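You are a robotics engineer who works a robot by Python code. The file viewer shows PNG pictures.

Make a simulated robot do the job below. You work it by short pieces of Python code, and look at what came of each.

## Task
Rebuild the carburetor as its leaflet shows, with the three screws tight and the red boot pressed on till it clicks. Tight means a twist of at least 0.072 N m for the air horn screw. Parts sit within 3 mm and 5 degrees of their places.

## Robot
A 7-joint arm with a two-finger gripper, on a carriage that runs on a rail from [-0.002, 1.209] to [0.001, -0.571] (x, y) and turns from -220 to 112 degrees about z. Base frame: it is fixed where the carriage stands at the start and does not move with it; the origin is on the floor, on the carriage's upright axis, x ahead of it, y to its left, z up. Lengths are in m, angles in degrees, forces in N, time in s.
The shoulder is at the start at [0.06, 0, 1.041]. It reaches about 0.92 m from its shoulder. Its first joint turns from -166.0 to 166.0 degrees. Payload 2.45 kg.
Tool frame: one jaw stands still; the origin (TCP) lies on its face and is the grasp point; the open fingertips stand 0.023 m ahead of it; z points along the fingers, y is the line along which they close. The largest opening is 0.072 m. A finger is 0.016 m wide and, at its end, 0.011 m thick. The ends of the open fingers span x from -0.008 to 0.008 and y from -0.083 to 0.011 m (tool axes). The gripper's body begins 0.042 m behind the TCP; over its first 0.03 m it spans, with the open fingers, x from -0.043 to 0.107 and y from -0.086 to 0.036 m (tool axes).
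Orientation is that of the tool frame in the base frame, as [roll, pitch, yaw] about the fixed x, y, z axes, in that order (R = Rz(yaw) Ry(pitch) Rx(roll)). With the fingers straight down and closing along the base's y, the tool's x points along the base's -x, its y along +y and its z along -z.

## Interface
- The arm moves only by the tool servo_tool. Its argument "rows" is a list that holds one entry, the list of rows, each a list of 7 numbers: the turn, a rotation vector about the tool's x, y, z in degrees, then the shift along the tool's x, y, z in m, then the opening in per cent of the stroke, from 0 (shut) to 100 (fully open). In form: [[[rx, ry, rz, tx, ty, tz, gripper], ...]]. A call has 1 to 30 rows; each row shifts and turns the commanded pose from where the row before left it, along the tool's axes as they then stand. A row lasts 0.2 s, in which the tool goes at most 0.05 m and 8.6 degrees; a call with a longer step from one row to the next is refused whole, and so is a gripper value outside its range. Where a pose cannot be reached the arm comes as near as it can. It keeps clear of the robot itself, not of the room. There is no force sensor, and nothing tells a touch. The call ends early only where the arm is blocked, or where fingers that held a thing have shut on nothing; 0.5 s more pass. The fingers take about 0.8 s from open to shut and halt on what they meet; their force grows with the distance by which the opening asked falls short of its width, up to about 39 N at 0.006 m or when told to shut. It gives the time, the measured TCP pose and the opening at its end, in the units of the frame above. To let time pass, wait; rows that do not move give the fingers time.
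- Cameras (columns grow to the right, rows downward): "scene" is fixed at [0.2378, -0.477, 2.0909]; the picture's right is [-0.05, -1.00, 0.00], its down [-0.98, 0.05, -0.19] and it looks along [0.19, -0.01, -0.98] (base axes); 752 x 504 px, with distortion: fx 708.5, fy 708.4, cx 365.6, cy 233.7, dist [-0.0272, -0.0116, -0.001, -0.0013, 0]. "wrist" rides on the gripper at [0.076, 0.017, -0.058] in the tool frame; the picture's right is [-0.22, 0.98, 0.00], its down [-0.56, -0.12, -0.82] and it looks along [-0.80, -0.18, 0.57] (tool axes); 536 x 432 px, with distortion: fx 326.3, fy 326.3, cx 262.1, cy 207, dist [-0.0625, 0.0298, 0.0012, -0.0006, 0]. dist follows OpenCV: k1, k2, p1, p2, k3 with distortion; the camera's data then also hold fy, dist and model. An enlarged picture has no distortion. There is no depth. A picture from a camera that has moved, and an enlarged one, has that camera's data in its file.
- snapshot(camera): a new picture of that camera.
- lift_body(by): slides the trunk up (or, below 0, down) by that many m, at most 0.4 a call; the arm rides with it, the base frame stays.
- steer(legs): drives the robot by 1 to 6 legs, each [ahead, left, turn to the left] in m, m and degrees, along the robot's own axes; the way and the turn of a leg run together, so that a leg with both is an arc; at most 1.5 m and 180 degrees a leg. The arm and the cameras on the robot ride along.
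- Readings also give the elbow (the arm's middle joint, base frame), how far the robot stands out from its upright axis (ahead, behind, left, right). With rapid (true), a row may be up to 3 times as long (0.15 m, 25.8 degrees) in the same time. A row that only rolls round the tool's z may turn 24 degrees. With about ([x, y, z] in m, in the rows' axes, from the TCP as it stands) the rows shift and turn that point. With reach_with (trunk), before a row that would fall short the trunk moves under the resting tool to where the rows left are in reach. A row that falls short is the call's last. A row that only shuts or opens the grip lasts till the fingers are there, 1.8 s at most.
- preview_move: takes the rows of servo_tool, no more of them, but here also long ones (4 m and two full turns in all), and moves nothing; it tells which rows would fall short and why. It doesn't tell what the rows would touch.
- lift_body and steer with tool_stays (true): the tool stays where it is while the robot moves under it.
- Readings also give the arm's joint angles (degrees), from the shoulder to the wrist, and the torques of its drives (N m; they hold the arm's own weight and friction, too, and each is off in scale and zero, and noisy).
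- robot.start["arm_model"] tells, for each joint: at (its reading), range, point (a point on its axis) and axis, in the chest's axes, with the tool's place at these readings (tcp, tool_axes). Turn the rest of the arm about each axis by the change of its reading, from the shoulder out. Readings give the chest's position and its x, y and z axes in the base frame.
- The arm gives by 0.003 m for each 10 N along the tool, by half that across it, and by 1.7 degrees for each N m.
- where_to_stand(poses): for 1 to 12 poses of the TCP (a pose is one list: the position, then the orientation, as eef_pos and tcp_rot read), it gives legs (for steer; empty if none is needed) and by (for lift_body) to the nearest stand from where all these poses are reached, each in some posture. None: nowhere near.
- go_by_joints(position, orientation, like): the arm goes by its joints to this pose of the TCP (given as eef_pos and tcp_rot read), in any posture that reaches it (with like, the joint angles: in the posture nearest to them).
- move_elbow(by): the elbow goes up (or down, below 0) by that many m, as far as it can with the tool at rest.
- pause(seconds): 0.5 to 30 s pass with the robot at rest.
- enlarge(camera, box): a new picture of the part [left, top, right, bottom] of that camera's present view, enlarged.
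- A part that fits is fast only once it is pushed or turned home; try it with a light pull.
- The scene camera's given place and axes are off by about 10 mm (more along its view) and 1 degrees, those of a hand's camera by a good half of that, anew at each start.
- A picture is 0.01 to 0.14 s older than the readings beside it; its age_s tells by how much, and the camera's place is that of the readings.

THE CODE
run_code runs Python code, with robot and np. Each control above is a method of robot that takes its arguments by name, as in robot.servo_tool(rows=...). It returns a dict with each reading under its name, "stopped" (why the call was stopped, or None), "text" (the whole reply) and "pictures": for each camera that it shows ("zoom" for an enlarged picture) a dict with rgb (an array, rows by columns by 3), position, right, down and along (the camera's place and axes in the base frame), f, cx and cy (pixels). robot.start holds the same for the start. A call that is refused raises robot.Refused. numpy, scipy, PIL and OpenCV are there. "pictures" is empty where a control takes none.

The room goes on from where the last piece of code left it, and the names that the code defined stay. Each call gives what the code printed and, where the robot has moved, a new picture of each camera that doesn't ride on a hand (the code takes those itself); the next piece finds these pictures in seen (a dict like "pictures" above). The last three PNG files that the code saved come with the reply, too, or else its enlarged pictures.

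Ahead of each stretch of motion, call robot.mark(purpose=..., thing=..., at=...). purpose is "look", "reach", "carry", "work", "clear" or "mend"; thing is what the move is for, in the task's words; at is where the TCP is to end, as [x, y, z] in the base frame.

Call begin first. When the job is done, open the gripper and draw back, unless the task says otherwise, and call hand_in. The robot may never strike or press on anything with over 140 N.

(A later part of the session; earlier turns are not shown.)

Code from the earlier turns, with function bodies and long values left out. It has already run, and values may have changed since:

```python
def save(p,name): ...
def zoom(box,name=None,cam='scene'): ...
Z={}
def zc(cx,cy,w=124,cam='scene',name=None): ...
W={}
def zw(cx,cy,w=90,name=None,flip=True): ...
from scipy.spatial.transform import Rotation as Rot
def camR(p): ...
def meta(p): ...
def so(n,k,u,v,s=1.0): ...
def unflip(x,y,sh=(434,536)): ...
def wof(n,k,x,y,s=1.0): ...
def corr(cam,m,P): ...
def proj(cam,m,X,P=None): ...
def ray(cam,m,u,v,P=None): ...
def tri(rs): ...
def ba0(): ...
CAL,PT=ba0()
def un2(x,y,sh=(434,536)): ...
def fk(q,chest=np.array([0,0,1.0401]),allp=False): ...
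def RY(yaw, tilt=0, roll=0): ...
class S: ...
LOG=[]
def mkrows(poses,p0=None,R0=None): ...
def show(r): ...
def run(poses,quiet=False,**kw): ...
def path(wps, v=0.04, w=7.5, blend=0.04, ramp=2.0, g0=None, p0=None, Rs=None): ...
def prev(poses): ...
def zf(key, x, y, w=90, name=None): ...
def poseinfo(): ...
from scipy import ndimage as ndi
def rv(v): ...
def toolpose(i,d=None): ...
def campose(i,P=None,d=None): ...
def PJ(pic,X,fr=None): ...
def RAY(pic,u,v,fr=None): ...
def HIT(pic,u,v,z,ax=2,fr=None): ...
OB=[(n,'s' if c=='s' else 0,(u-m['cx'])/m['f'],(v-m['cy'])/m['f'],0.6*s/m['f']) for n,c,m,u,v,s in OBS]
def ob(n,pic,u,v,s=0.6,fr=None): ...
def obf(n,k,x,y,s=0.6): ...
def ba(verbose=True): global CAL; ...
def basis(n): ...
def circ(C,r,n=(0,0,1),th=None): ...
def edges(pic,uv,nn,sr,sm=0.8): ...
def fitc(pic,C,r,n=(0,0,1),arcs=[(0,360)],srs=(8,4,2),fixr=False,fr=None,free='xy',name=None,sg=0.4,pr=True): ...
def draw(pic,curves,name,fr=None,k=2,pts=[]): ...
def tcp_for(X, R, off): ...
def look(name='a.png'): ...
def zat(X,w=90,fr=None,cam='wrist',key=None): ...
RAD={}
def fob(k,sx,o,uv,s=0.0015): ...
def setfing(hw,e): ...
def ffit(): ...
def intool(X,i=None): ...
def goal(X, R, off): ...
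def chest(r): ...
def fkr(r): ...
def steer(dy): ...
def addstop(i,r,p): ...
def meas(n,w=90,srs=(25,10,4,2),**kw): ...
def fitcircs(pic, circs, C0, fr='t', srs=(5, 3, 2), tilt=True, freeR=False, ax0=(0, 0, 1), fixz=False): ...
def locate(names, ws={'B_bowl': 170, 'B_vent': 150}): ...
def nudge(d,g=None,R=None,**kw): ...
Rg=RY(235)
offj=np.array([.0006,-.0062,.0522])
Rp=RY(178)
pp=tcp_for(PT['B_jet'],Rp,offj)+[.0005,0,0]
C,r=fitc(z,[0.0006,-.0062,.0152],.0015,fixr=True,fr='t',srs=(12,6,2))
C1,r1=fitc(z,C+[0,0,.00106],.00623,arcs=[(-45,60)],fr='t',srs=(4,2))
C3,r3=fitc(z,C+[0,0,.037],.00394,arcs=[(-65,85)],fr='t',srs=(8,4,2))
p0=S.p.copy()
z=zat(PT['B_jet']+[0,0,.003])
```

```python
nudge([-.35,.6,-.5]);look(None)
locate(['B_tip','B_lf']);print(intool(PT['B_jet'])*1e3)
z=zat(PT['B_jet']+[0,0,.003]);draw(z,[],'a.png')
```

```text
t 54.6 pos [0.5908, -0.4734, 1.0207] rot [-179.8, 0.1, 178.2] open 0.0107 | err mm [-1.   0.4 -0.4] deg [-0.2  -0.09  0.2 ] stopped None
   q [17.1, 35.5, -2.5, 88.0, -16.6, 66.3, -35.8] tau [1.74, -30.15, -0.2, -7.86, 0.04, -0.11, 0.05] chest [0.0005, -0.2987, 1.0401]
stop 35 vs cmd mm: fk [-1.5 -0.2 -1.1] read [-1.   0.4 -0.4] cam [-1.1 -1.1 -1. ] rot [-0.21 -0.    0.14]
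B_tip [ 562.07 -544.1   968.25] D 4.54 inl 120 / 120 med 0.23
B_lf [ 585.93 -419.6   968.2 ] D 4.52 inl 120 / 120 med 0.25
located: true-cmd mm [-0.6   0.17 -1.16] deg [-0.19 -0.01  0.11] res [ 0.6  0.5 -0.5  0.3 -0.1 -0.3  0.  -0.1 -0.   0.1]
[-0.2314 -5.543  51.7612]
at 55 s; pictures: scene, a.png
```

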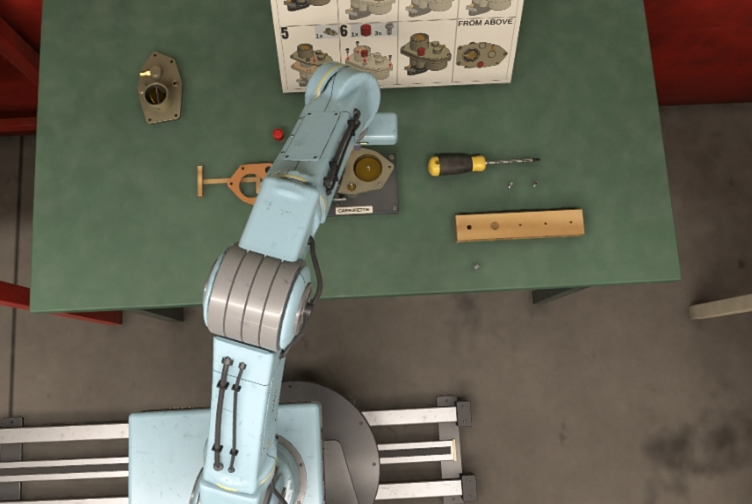

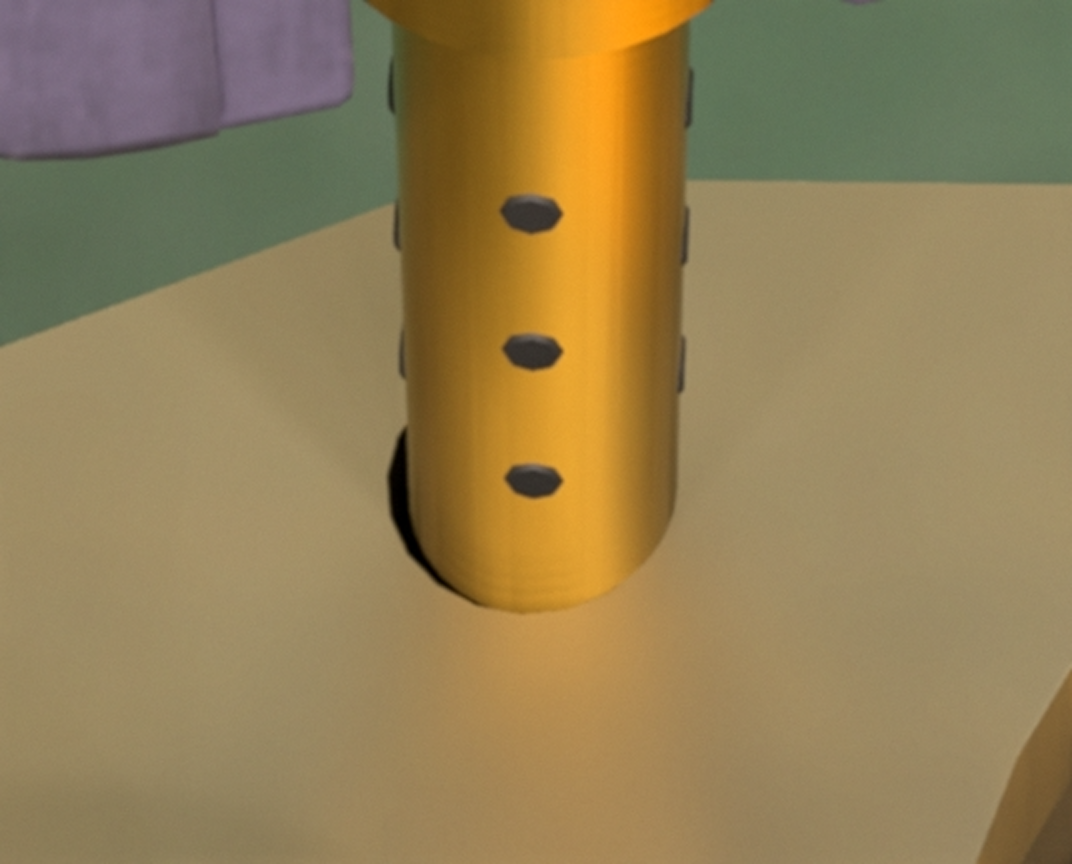

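```python
nudge([-.2,.35,2.5]);look(None);locate(['B_tip','B_lf']);h=intool(PT['B_jet']);print(h*1e3)
if h[2]<.0502:
    run(path([(S.p+Rp@[h[0]-.0003,h[1]+.0061,h[2]-.0240],Rp,0)],v=.008,ramp=1));look(None);locate(['B_tip','B_lf']);print(intool(PT['B_jet'])*1e3)
z=zat(PT['B_jet']+[0,0,.003],130);draw(z,[],'a.png')
```

```text
t 55.3 pos [0.591, -0.4713, 1.0188] rot [-179.8, 0.1, 178.1] open 0.0107 | err mm [-1.   2.1  0.2] deg [-0.2  -0.09  0.1 ] stopped None
   q [17.0, 35.6, -2.5, 88.2, -16.5, 65.9, -35.5] tau [1.72, -29.99, 0.13, -7.92, 0.26, -0.03, 0.01] chest [0.0004, -0.2987, 1.0401]
stop 36 vs cmd mm: fk [-1.7  0.3 -0.6] read [-1.   2.1  0.2] cam [-0.2  0.1 -0.4] rot [-0.23  0.03  0.1 ]
B_tip [ 562.31 -543.95  968.25] D 4.54 inl 120 / 120 med 0.24
B_lf [ 586.33 -419.18  968.2 ] D 4.54 inl 120 / 120 med 0.25
located: true-cmd mm [-0.75  0.58 -0.91] deg [-0.23  0.03  0.11] res [ 0.3  0.1 -0.7  0.  -0.1  0.1  0.  -0.  -0.  -0. ]
[-0.2277 -6.2675 49.5134]
t 56.6 pos [0.5902, -0.4731, 0.9932] rot [-179.8, 0.1, 178.1] open 0.0107 | err mm [-2.4  0.5  0.1] deg [-0.2  -0.09  0.1 ] stopped None
   q [17.1, 37.3, -2.3, 89.7, -15.2, 61.9, -34.2] tau [1.54, -27.33, -0.17, -6.54, 0.13, -0.04, 0.04] chest [0.0002, -0.2986, 1.0402]
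stop 37 vs cmd mm: fk [-1.7  0.8  1. ] read [-2.4  0.5  0.1] cam [-1.4  0.2  1. ] rot [-0.2  -0.05  0.08]
B_tip [ 562.16 -543.57  968.25] D 4.51 inl 120 / 120 med 0.23
B_lf [ 586.09 -419.53  968.2 ] D 4.52 inl 120 / 120 med 0.24
located: true-cmd mm [-1.22  0.73  0.67] deg [-0.21 -0.05  0.1 ] res [ 0.2  0.3 -0.  -0.1  0.   0.2  0.   0.   0.  -0. ]
[-0.1262 -6.3466 25.5799]
at 57 s; pictures: scene, a.png
```

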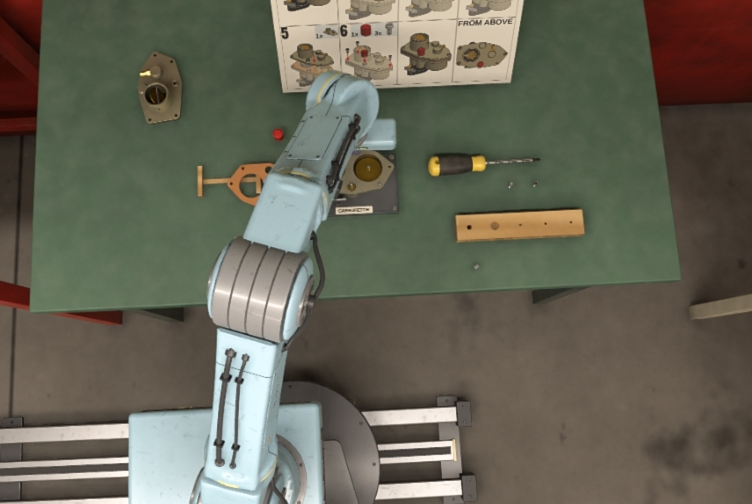

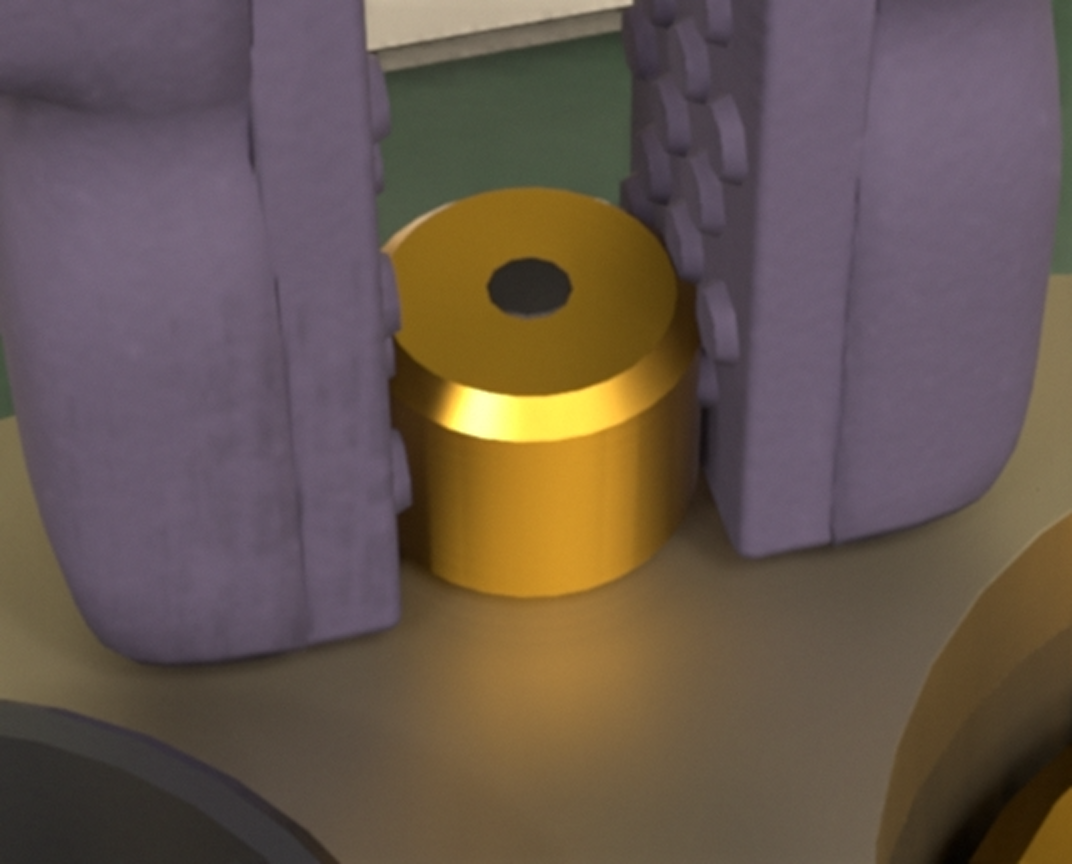

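```python
z=zat(PT['B_jet']+[0,0,.005],100)
C,r=fitc(z,[0.0004,-.0061,.0152],.0015,fixr=True,fr='t',srs=(6,2))
J=PT['B_jet']
Ct,_=fitc(z,J+[0,0,.010],.0015,fixr=True,free='yz',srs=(20,8,2));Cb,rb=fitc(z,Ct-[0,0,.009],.00615,arcs=[(125,225)],fixr=True,free='yz',srs=(12,6,2));print((Ct-J)*1e3,(Cb-J)*1e3)
p0=S.p+[0,0,.0012]
robot.mark(purpose='clear',thing='brass jet tube',at=list(map(float,p0+[0,0,.035])))
run([(p0,Rp,0),(p0,Rp,24)]+path([(p0+Rp@[0,.001,-.03],Rp,26)],p0=p0,g0=24,v=.025,ramp=1));look();locate(['B_tip','B_lf'])
z=zat(PT['B_jet']+[0,0,.005],100)
Ct,_=fitc(z,J+[0,0,.0095],.0015,fixr=True,free='yz',srs=(20,8,2));Cb,rb=fitc(z,Ct-[0,0,.009],.00615,arcs=[(115,245)],fixr=True,free='yz',srs=(12,6,2));print((Ct-J)*1e3,(Cb-J)*1e3);draw(z,[],'b.png')
```

```text
[ 0.35 -6.13 15.2 ] D 3.0 inl 106 / 120 med 0.15
 [ 591.28 -479.15  978.12] D 3.0 inl 103 / 120 med 0.16
 [ 591.28 -479.15  968.92] D 12.3 inl 33 / 34 med 0.2
[0.     0.1501 9.897 ] [0.     0.1522 0.7028]
t 58.2 pos [0.5916, -0.4711, 1.0241] rot [-179.7, 0.1, 178.1] open 0.0176 | err mm [-1.   1.5 -0.2] deg [-0.3  -0.09  0.1 ] stopped None
   q [16.8, 35.4, -2.5, 87.6, -16.8, 66.8, -35.6] tau [2.21, -30.38, -0.04, -8.51, 0.06, 0.05, -0.02] chest [0.0004, -0.2987, 1.0401]
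stop 38 vs cmd mm: fk [-0.5  1.  -1.3] read [-1.   1.5 -0.2] cam [-0.4 -0.4 -0.1] rot [-0.25 -0.04  0.1 ]
B_tip [ 562.21 -544.33  968.25] D 4.54 inl 120 / 120 med 0.24
B_lf [ 586.13 -419.35  968.2 ] D 4.55 inl 120 / 120 med 0.24
located: true-cmd mm [ 0.02  0.98 -1.46] deg [-0.23 -0.06  0.06] res [ 0.6  0.4 -1.   0.3 -0.1 -0.4  0.1 -0.1 -0.   0.1]
 [ 591.28 -479.69  978.14] D 3.0 inl 112 / 120 med 0.18
 [ 591.28 -479.72  968.91] D 12.3 inl 43 / 44 med 0.24
[ 0.     -0.3882  9.921 ] [ 0.    -0.418  0.69 ]
at 58 s; pictures: scene, a.png, b.png
```

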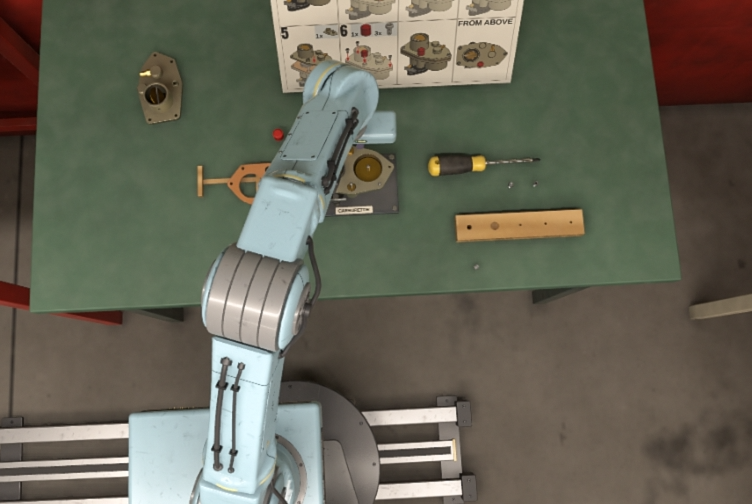

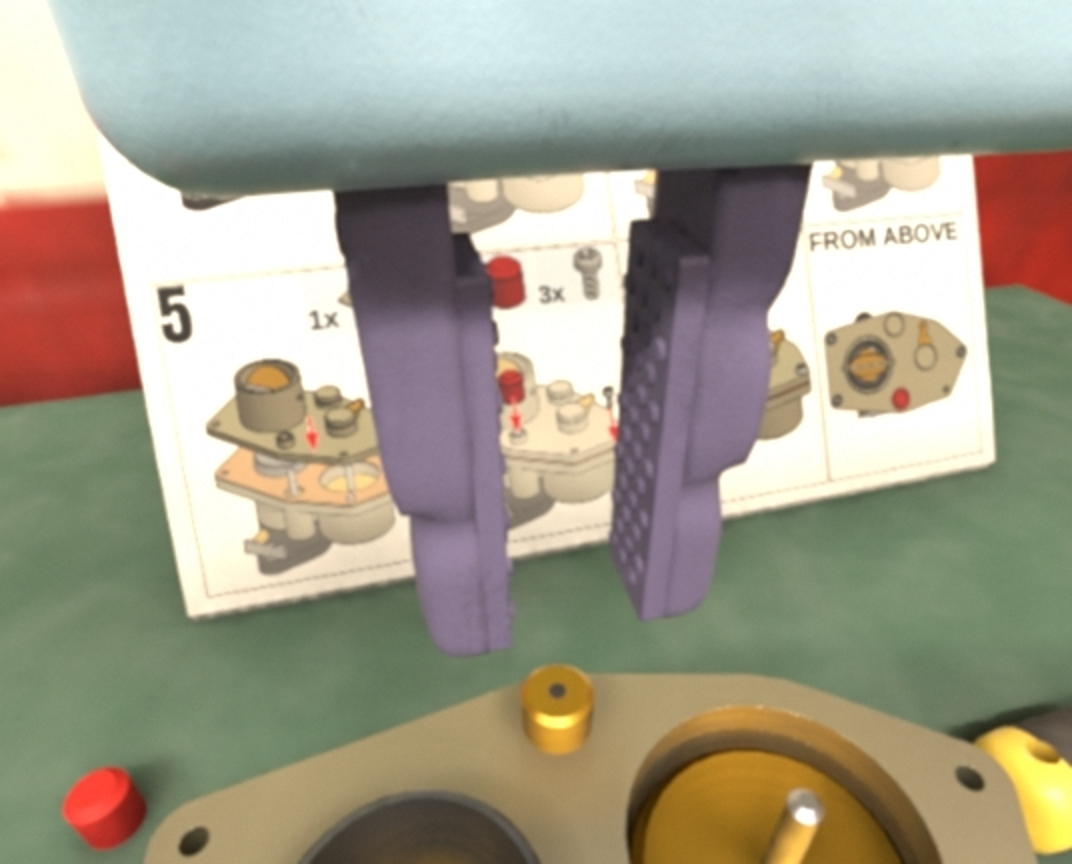

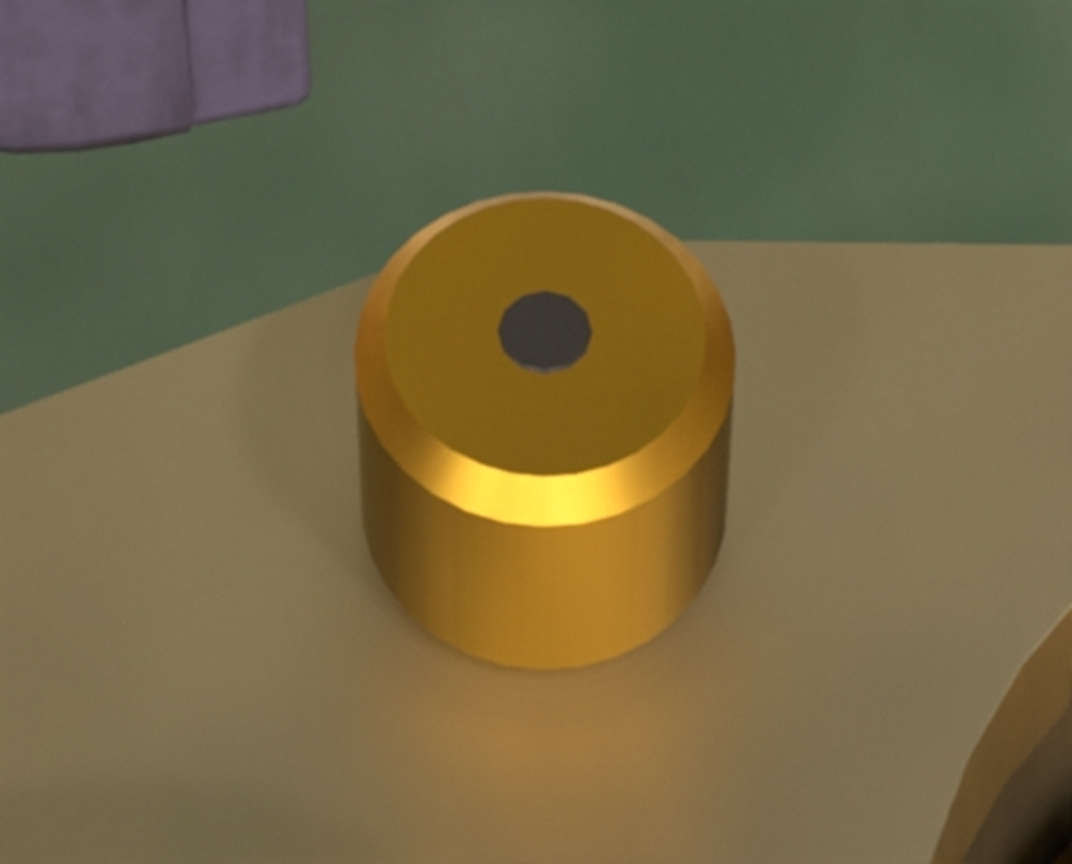

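```python
OB[:]=[o for o in OB if o[1] not in (33,34,35,36,37)]
G3=np.array([PT[n] for n in ['g_dow','g_lo','g_rl','g_ru','g_tip','g_up']]);g0=G3.mean(0);ng=np.linalg.svd(G3-g0)[2][2];ng*=np.sign(ng[2]);print(ng,(G3-g0)@ng*1e3)
def HITP(pic,u,v,p,n,fr=None):
    c,d=RAY(pic,u,v,fr);return c+d*((p-c)@n)/(d@n)
zg=Z['gasket']
Cv,rv_=fitc(zg,HITP(zg,562,277,g0,ng),.0193,ng,srs=(4,2));Cf,rf=fitc(zg,HITP(zg,372,258,g0,ng),.022,ng,srs=(4,2))
def frame(o,t,n):
    u=t-o;u=u-n*(u@n);u/=np.linalg.norm(u);return np.array(o),np.c_[u,np.cross(n,u),n]
Go,GR=frame(Cv,PT['g_tip'],ng);Bo,BR=frame(PT['B_vent'],PT['B_tip'],np.array([0,0,1.]))
for a,b in [('g_tip','B_tip'),('g_dow','B_dowtop'),('g_up','B_pump'),('g_lo','B_jet'),('g_ru','B_ln'),('g_rl','B_lf')]: print(a,(PT[a]-Go)@GR*1e3,(PT[b]-Bo)@BR*1e3)
print((Cf-Go)@GR*1e3,(PT['B_bowl']-Bo)@BR*1e3)
def fitline(pic,a,b,p,n,sr=3):
    a=np.array(a,float);b=np.array(b,float);uv=a+np.linspace(0,1,30)[:,None]*(b-a);d=(b-a)/np.linalg.norm(b-a);e,ok=edges(pic,uv,np.tile([d[1],-d[0]],(30,1)),sr)
    return np.array([HITP(pic,*q,p,n) for q in e[ok]])
E=(fitline(zg,(322,132),(395,127),g0,ng)-Go)@GR;E2=(fitline(zg,(432,125),(472,123),g0,ng)-Go)@GR;E=np.r_[E,E2];ke=np.polyfit(E[:,0],E[:,1],1);print('gasket edge',ke,np.polyval(ke,.06))
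E=(fitline(Z['body'],(410,321),(545,293),Bo,np.array([0,0,1.]))-Bo)@BR;kb=np.polyfit(E[:,0],E[:,1],1);print('flange edge',kb,np.polyval(kb,.06))
for a,b in [((403,304),(346,528)),((430,303),(400,527)),((401,206),(346,434)),((402,232),(346,468))]:
    X,e=tri([RAY(zg,*a),RAY(W['gas1'],*unflip(*b))]);print(X,(X-Go)@GR*1e3,np.round(e,4))
for uv in [(400,121),(426,121)]: X=HIT(zg,*uv,.870);print(X,(X-Go)@GR*1e3)
C,r=fitc(W['g2'],PT['g_up']-ng*.0016,RAD['g_up'][0],ng,arcs=[(-70,20)],fixr=True,free='z',srs=(5,2));print('thick',(PT['g_up']-C)@ng)
```

```text
[-0.1729  0.0017  0.9849] [ 0.1268  0.0465 -0.0089  0.0144 -0.0858 -0.093 ]
 [ 560.53 -356.1   865.98] D 38.36 inl 120 / 120 med 0.03
 [ 568.53 -300.61  867.29] D 43.77 inl 120 / 120 med 0.01
g_tip [92.1638 -0.     -0.0858] [91.9759 -0.      0.0629]
g_dow [ 74.0492 -28.937    0.1268] [ 74.0139 -29.054    7.1597]
g_up [ 28.0206 -30.9897  -0.093 ] [ 28.0002 -31.0306   0.0269]
g_lo [28.0084 28.9899  0.0465] [27.9353 28.9283  0.0281]
g_ru [-32.0334 -23.9579   0.0144] [-32.0379 -24.0919   0.0218]
g_rl [-32.0068  23.9583  -0.0089] [-32.0468  23.8887   0.0082]
[56.0775  0.0076 -0.    ] [55.9906 -0.0376  0.0055]
gasket edge [ 0.1644 -0.0478] -0.0379203574331202
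flange edge [ 0.1665 -0.0479] -0.0379379330677624
[ 0.5539 -0.3095  0.8682] [45.1783 12.7769  3.3911] [0.0001 0.0001]
[ 0.5539 -0.3175  0.8682] [37.2552 11.7043  3.4095] [0. 0.]
[ 0.5857 -0.3085  0.8612] [ 50.5308 -16.8346  -8.9599] [0.0001 0.0001]
[ 0.5779 -0.3086  0.8607] [49.3127 -9.1244 -8.1647] [0.0001 0.0001]
[ 0.6092 -0.3101  0.87  ] [ 52.5168 -41.4686  -4.3802]
[ 0.6088 -0.3178  0.87  ] [ 44.8752 -42.2206  -4.3299]
 [ 595.09 -332.86  869.92] D 13.68 inl 30 / 30 med 0.04
thick 0.0019681892712817587
at 58 s; pictures: none, as the robot has not moved
```

```python
nout=np.array([.1644,-1,0]);nout/=np.linalg.norm(nout)
TG=np.c_[np.cross(nout,[0,0,-1.]),nout,[0,0,-1.]]   # tool axes in the gasket frame
foot=np.array([.056,0,0])+nout*.0381
Rg=GR@TG;pg=tcp_for(Go+GR@foot,Rg,[-.0005,-.0012,.0182]);print(pg,Rot.from_matrix(Rg).as_euler('xyz',degrees=True))
hov=pg+Rg@[0,.001,-.022]
ps=path([(S.p+[.005,.11,.005],RY(125),32),(hov+[0,-.01,.04],Rg,34),(hov,Rg,34)]);prev(ps+[(pg,Rg,34)])
robot.mark(purpose='reach',thing='gasket',at=list(map(float,pg)))
run(ps);look()
```

```text
[ 0.6041 -0.2995  0.892 ] [170.0449   0.2727  90.9884]
every row is in reach
t 61.5 pos [0.5994, -0.2976, 0.9143] rot [170.2, 0.5, 90.9] open 0.0235 | err mm [-1.8  1.8  0.5] deg [-0.23  0.15 -0.09] stopped None
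   q [-13.4, 40.6, -19.5, 104.8, 17.9, 33.3, 58.0] tau [2.21, -29.97, -1.25, -5.83, 0.3, -0.02, 0.01] chest [0.0004, -0.2987, 1.0401]
stop 39 vs cmd mm: fk [-2.1  1.3 -0.9] read [-1.8  1.8  0.5] cam [-1.6  0.6 -0.3] rot [-0.16  0.08 -0.13]
at 62 s; pictures: scene, a.png
```

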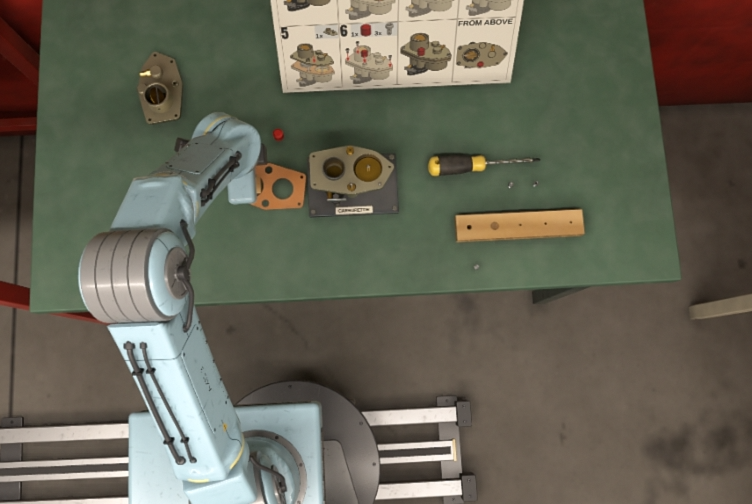

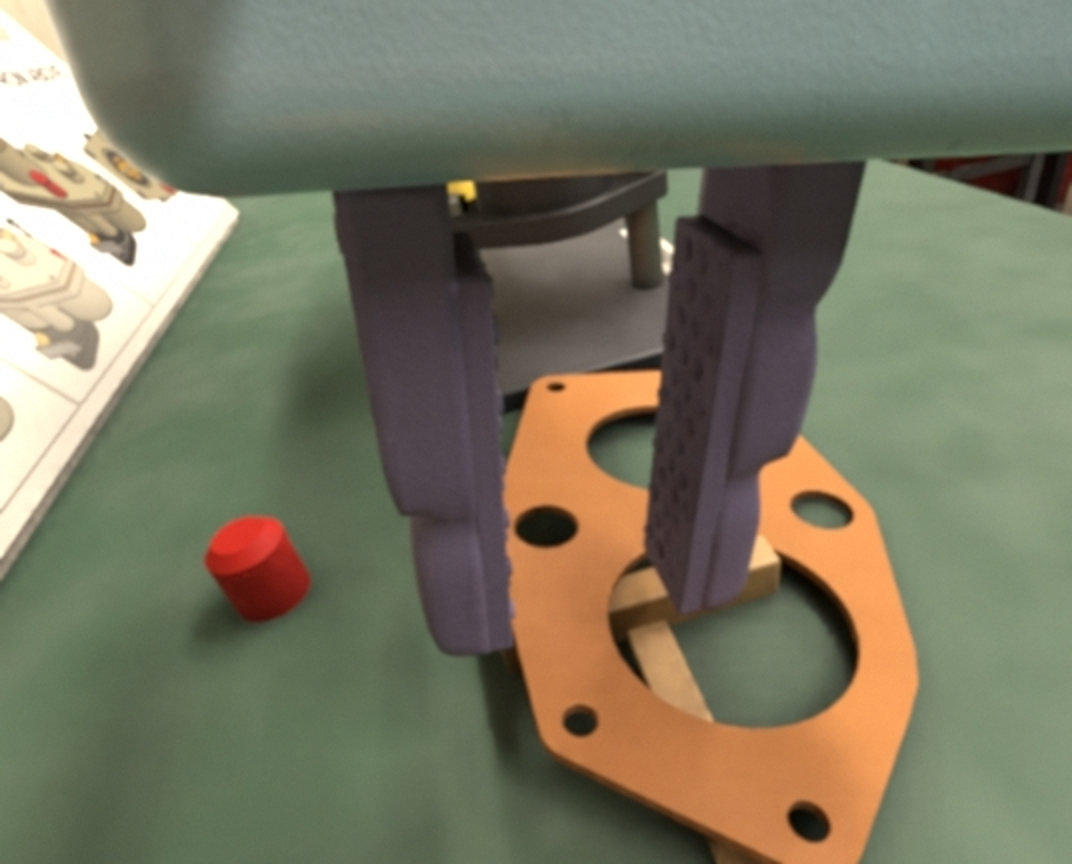

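```python
for n in ['g_dow','g_lo','g_ru','g_tip','g_up']:
    RAD[n]=(RAD[n][0],ng);z,c=meas(n)
    if n=='g_tip': draw(z,[c],'c.png')
z=zat(PT['boot'],key='boot39');C,r=fitc(z,PT['boot'],.0059,srs=(12,6,3));draw(z,[circ(C,r)],'b.png')
ba()
print({n:np.round(intool(PT[n])*1e3,2) for n in ['g_dow','g_lo','g_ru','g_tip','g_up']})
z=zat([.58,-.308,.868],150,key='bar39');draw(z,[[[x,-.3095,.8682] for x in np.arange(.554,.61,.002)]],'a.png')
```

```text
g_dow [ 597.89 -287.67  872.55] D 4.98 inl 11 / 120 med 0.75
g_lo [ 533.5  -326.1   861.23] D 13.54 inl 120 / 120 med 0.24
g_ru [ 577.27 -393.15  869.  ] D 5.63 inl 120 / 120 med 0.25
g_tip [ 572.13 -265.55  867.77] D 5.67 inl 51 / 120 med 0.19
g_up [ 592.64 -334.61  871.49] D 13.88 inl 119 / 120 med 0.25
 [ 659.39 -352.18  878.24] D 12.04 inl 112 / 120 med 0.19
cost 53.6 n 189
CAL [ 0.0058 -0.0003 -0.0011  0.0002  0.0044 -0.0016 -0.0063  0.001   0.0128 -0.0085 -0.0065  0.0155]
sd  [0.0013 0.0019 0.0009 0.0016 0.0011 0.0008 0.0001 0.0001 0.0002 0.0009 0.0009 0.0008] pt sd [0.0003 0.0003 0.0004]
mount [ 0.0666  0.0085 -0.0515]
finger res [-1.0458 -0.1214 -0.8035 -0.3351 -0.4587  0.4413  2.4411 -0.2654  1.3776  0.3323 -0.7814  1.0007]
 stop 29 [ 0.1313 -1.1354 -0.2561] [ 0.029  -0.0061 -0.0358]
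 stop 32 [ 0.0388  0.4245 -0.3162] [ 0.0466  0.0006 -0.0811]
 stop 38 [ 0.2668  0.2221 -0.7158] [ 0.0201 -0.0125 -0.0146]
 stop 39 [ 1.1904  0.3942 -0.2172] [ 0.0109 -0.0793  0.0543]
{'g_dow': array([11.29, -8.53, 39.61]), 'g_lo': array([-24.95, -73.43,  38.96]), 'g_ru': array([-92.61, -30.79,  39.57]), 'g_tip': array([ 33.8 , -34.27,  39.7 ]), 'g_up': array([-34.54, -14.36,  39.19])}
at 62 s; pictures: c.png, b.png, a.png
```

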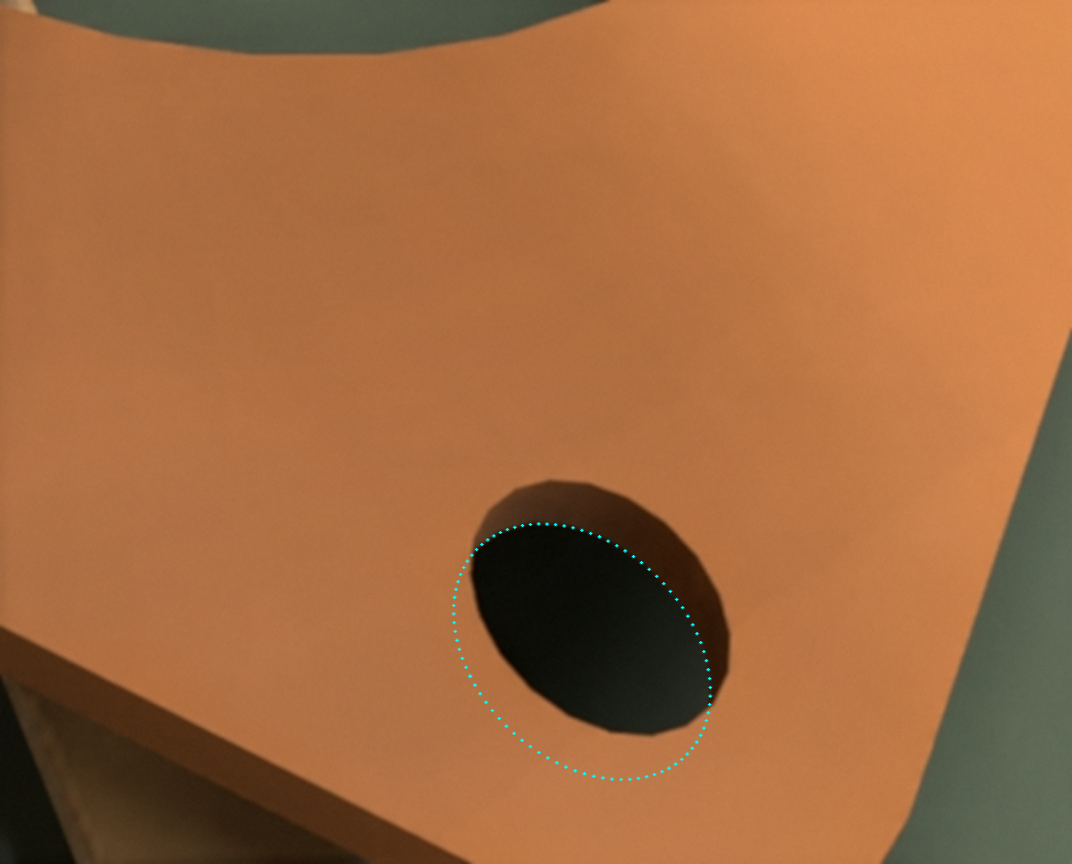

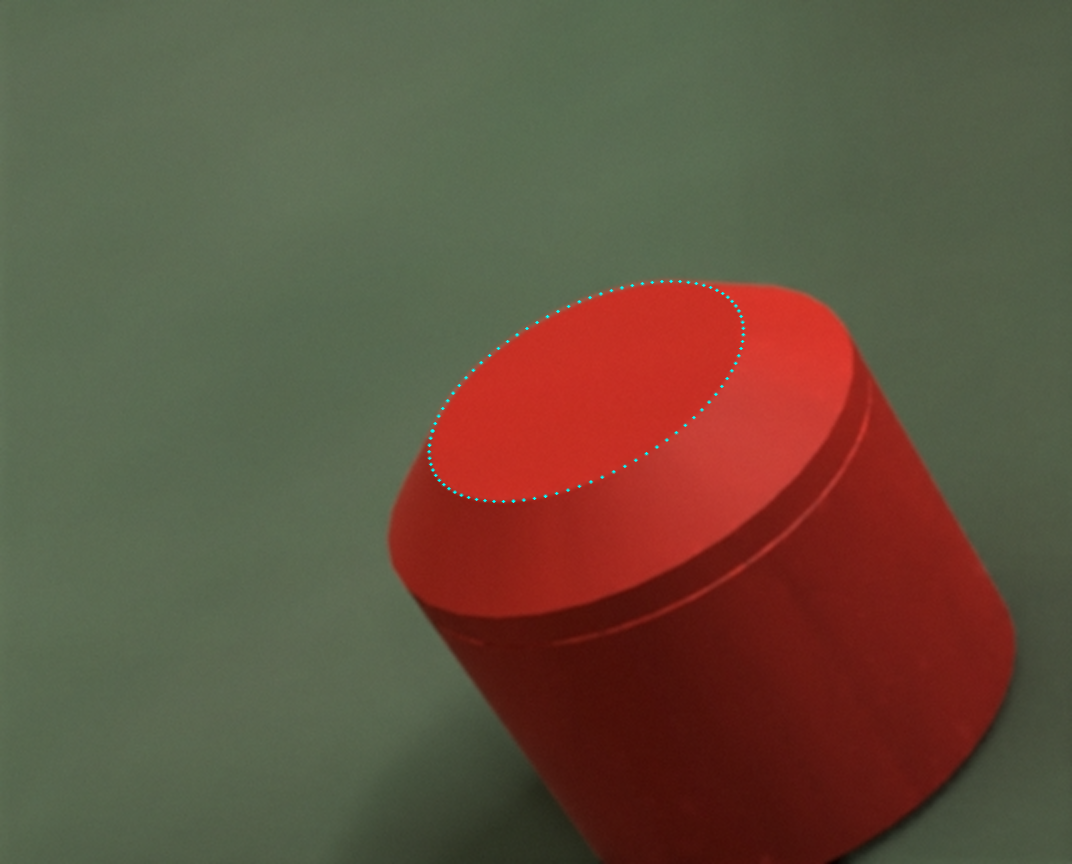

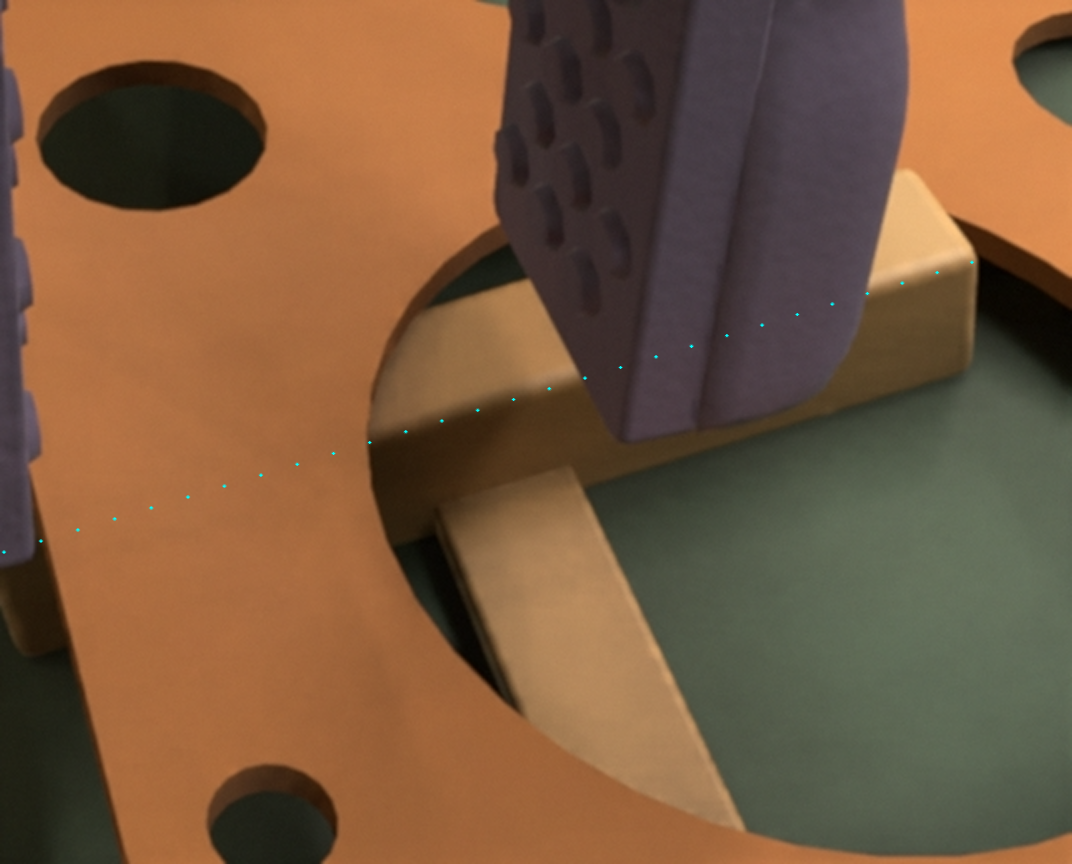

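```python
def coarse(pic,C,r,n=(0,0,1),arcs=[(0,360)],rng=45,fr=None):
    th=np.radians(np.concatenate([np.arange(a,b,5.) for a,b in arcs]));uv=PJ(pic,circ(C,r,n,th),fr);tg=PJ(pic,circ(C,r,n,th+1e-3),fr)-uv;nn=np.c_[tg[:,1],-tg[:,0]];nn/=np.linalg.norm(nn,axis=1)[:,None]
    im=pic['rgb'].astype(float);gx=ndi.gaussian_filter(im,(1.8,1.8,0),order=(0,1,0));gy=ndi.gaussian_filter(im,(1.8,1.8,0),order=(1,0,0));H,Wd=im.shape[:2]
    d=np.arange(-rng,rng+1);sc=np.zeros((len(d),len(d)))
    for q,m in zip(uv,nn):
        yy=np.round(q[1]+d).astype(int);xx=np.round(q[0]+d).astype(int);ok=((yy>=0)&(yy<H))[:,None]&((xx>=0)&(xx<Wd))[None];ix=np.ix_(yy.clip(0,H-1),xx.clip(0,Wd-1))
        a=np.linalg.norm(gx[ix]*m[0]+gy[ix]*m[1],axis=-1);b=np.linalg.norm(-gx[ix]*m[1]+gy[ix]*m[0],axis=-1);sc+=np.sqrt(np.maximum(a-b,0))*ok
    j,i=np.unravel_index(sc.argmax(),sc.shape);return HITP(pic,*(PJ(pic,C,fr)+[d[i],d[j]]),np.array(C,float),np.array(n,float),fr)
def meas(n,w=90,srs=(4,2),arcs=[(0,360)],rng=45):
    z=zat(PT[n],w,key=n+'_%d'%len(LOG));C=coarse(z,PT[n],*RAD[n],arcs=arcs,rng=rng);C,r=fitc(z,C,*RAD[n],srs=srs,name=n,sg=z['f']*.0004,arcs=arcs);return z,circ(C,r,RAD[n][1])
RAD['boot']=(.006,(0,0,1))
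for n in ['g_dow','g_tip','boot']: meas(n)
ba()
GM={'g_tip':[.092,0,0],'g_dow':[.074,-.029,0],'g_up':[.028,-.031,0],'g_lo':[.028,.029,0],'g_ru':[-.032,-.024,0],'g_rl':[-.032,.024,0]}
def rigid(A,B):
    A=np.array(A,float);B=np.array(B,float);R=Rot.align_vectors(B-B.mean(0),A-A.mean(0))[0].as_matrix();t=B.mean(0)-R@A.mean(0);print('rigid res mm',np.round(np.linalg.norm(A@R.T+t-B,axis=1)*1e3,2));return t,R
Go,GR=rigid(list(GM.values()),[PT[n] for n in GM]);p5,R5=toolpose(39)
print(intool(Go+GR@foot)*1e3,np.degrees(Rot.from_matrix(R5.T@GR@TG).as_rotvec()))
print('bar side',intool(HIT(W['bar39'],*unflip(470,405),.8682))*1e3)
pg=goal(Go+GR@foot,Rg,[-.0008,-.0015,.0182]);print(Rg.T@(pg-S.p)*1e3)
run(path([(pg+Rg@[0,0,-.010],Rg,34),(pg,Rg,34)],v=.008,ramp=1));look();locate(['g_dow','g_tip','g_lo','g_up'])
print(intool(Go+GR@foot)*1e3)
```

```text
g_dow [ 598.52 -287.72  872.53] D 5.71 inl 120 / 120 med 0.24
g_tip [ 572.51 -265.78  867.77] D 5.73 inl 120 / 120 med 0.22
boot [ 660.55 -351.23  878.45] D 12.01 inl 113 / 120 med 0.02
cost 49.7 n 191
CAL [ 0.0055 -0.     -0.0011  0.0004  0.0047 -0.0018 -0.0063  0.001   0.0127 -0.009  -0.0064  0.0155]
sd  [0.0013 0.0018 0.0009 0.0015 0.0011 0.0008 0.0001 0.0001 0.0002 0.0009 0.0009 0.0008] pt sd [0.0003 0.0003 0.0004]
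mount [ 0.0666  0.0085 -0.0515]
finger res [-1.1014 -0.0361 -0.7365 -0.3479 -0.3991  0.3864  2.4827 -0.2632  1.413   0.2898 -0.8037  1.0416]
 stop 29 [ 0.1563 -1.1002 -0.2292] [ 0.0217 -0.0033 -0.0149]
 stop 32 [-0.0015  0.4291 -0.2801] [ 0.0454  0.002  -0.0757]
 stop 38 [ 0.2284  0.2284 -0.6797] [ 0.0176 -0.011  -0.0099]
 stop 39 [ 1.4193  0.5974 -0.1317] [-0.0122 -0.0594 -0.02  ]
rigid res mm [0.03 0.03 0.05 0.01 0.04 0.08]
[-2.0534 -2.4427 39.1577] [ 0.141   0.3809 -0.1776]
bar side [-11.3787 -26.3547  41.2574]
[-1.382  -0.9634 20.9494]
t 62.6 pos [0.603, -0.299, 0.8965] rot [170.3, 0.4, 91.0] open 0.0235 | err mm [-0.9  1.8  3.4] deg [-0.13  0.25  0.01] stopped None
   q [-12.3, 42.6, -18.5, 104.3, 19.1, 31.8, 57.5] tau [1.81, -22.35, -1.19, -4.57, 0.24, -0.24, 0.02] chest [-0.0002, -0.2986, 1.0404]
stop 40 vs cmd mm: fk [-2.5 -0.2  3.6] read [-0.9  1.8  3.4] cam [-1.7 -0.5  5.3] rot [-0.14  0.32 -0.13]
g_dow [ 597.81 -286.99  873.  ] D 5.6 inl 120 / 120 med 0.24
g_tip [ 572.42 -265.38  868.69] D 5.62 inl 120 / 120 med 0.24
g_lo [ 535.31 -324.02  862.18] D 13.28 inl 119 / 120 med 0.26
g_up [ 593.28 -332.19  872.14] D 13.58 inl 116 / 120 med 0.28
located: true-cmd mm [-0.71  0.68  4.35] deg [-0.1   0.14 -0.12] res [ 1.2  0.7  1.5  0.4 -2.1  0.2  0.1  0.7 -0.6 -0.3  0.6 -1.2  0.3  0.7]
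[ 0.1692 -1.7214 23.133 ]
at 63 s; pictures: scene, a.png
```

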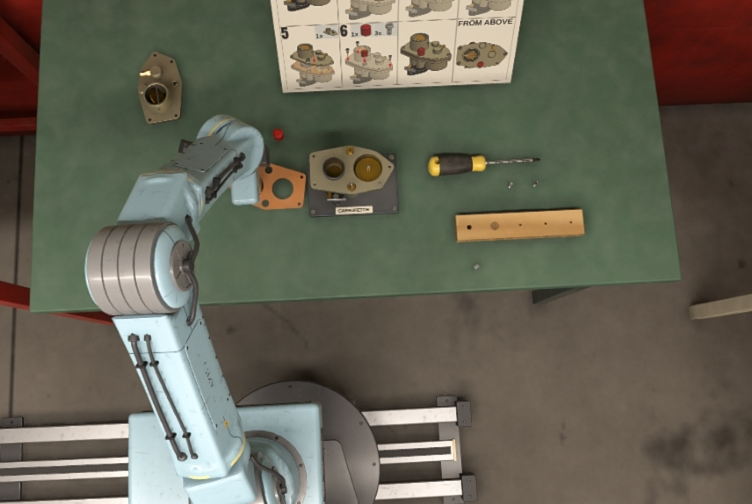

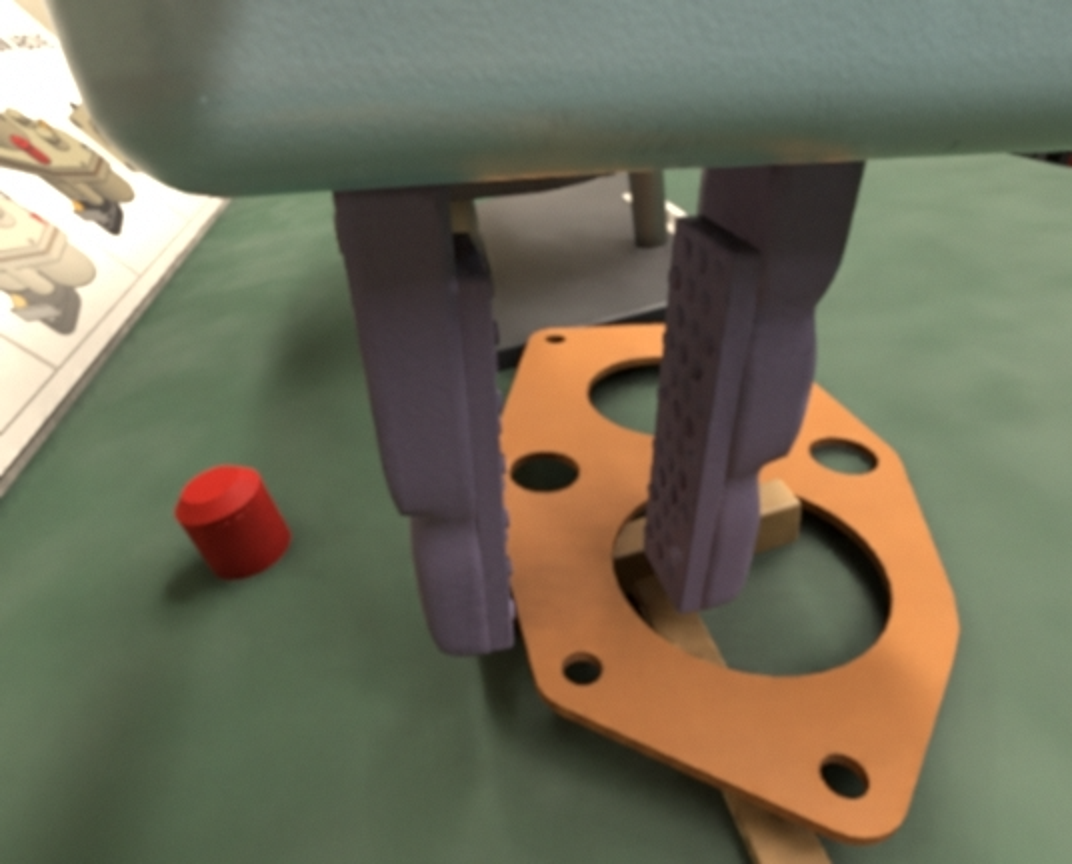

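```python
z=zat([0,-.026,.023],100,'t',key='t40');draw(z,[],'a.png')
z=zat([0.005,0,.023],100,'t');draw(z,[],'b.png')
z=zat([.58,-.32,.87],124,cam='scene');draw(z,[circ(PT[n],*RAD[n]) for n in GM],'c.png')
for x in (.57,.575,.58,.585,.605,.609): print(x,intool([x,-.3095,.8686])*1e3)
def jac(q,pt=(0,0,.023)):
    p,R=fk(q);J=[]
    for i in range(7):
        q2=np.array(q,float);q2[i]+=.01;p2,R2=fk(q2);J.append(np.r_[(p2+R2@pt)-(p+R@pt),Rot.from_matrix(R2@R.T).as_rotvec()]/np.radians(.01))
    return np.array(J).T
J=jac(S.last['joint angles']);dt=np.array(S.last['joint torques'])-LOG[-2][2]['joint torques'];print(dt,np.linalg.lstsq(J[:3].T,-dt,rcond=None)[0])
```

```text
0.57 [ -8.6447 -37.8063  22.756 ]
0.575 [ -8.7209 -32.88    23.6085]
0.58 [ -8.797  -27.9538  24.4609]
0.585 [ -8.8732 -23.0276  25.3133]
0.605 [-9.1779 -3.3228 28.723 ]
0.609 [-9.2388  0.6182 29.4049]
[-0.4   7.62  0.06  1.26 -0.06 -0.22  0.01] [-5.6024  0.6699 15.7076]
at 63 s; pictures: a.png, b.png, c.png
```

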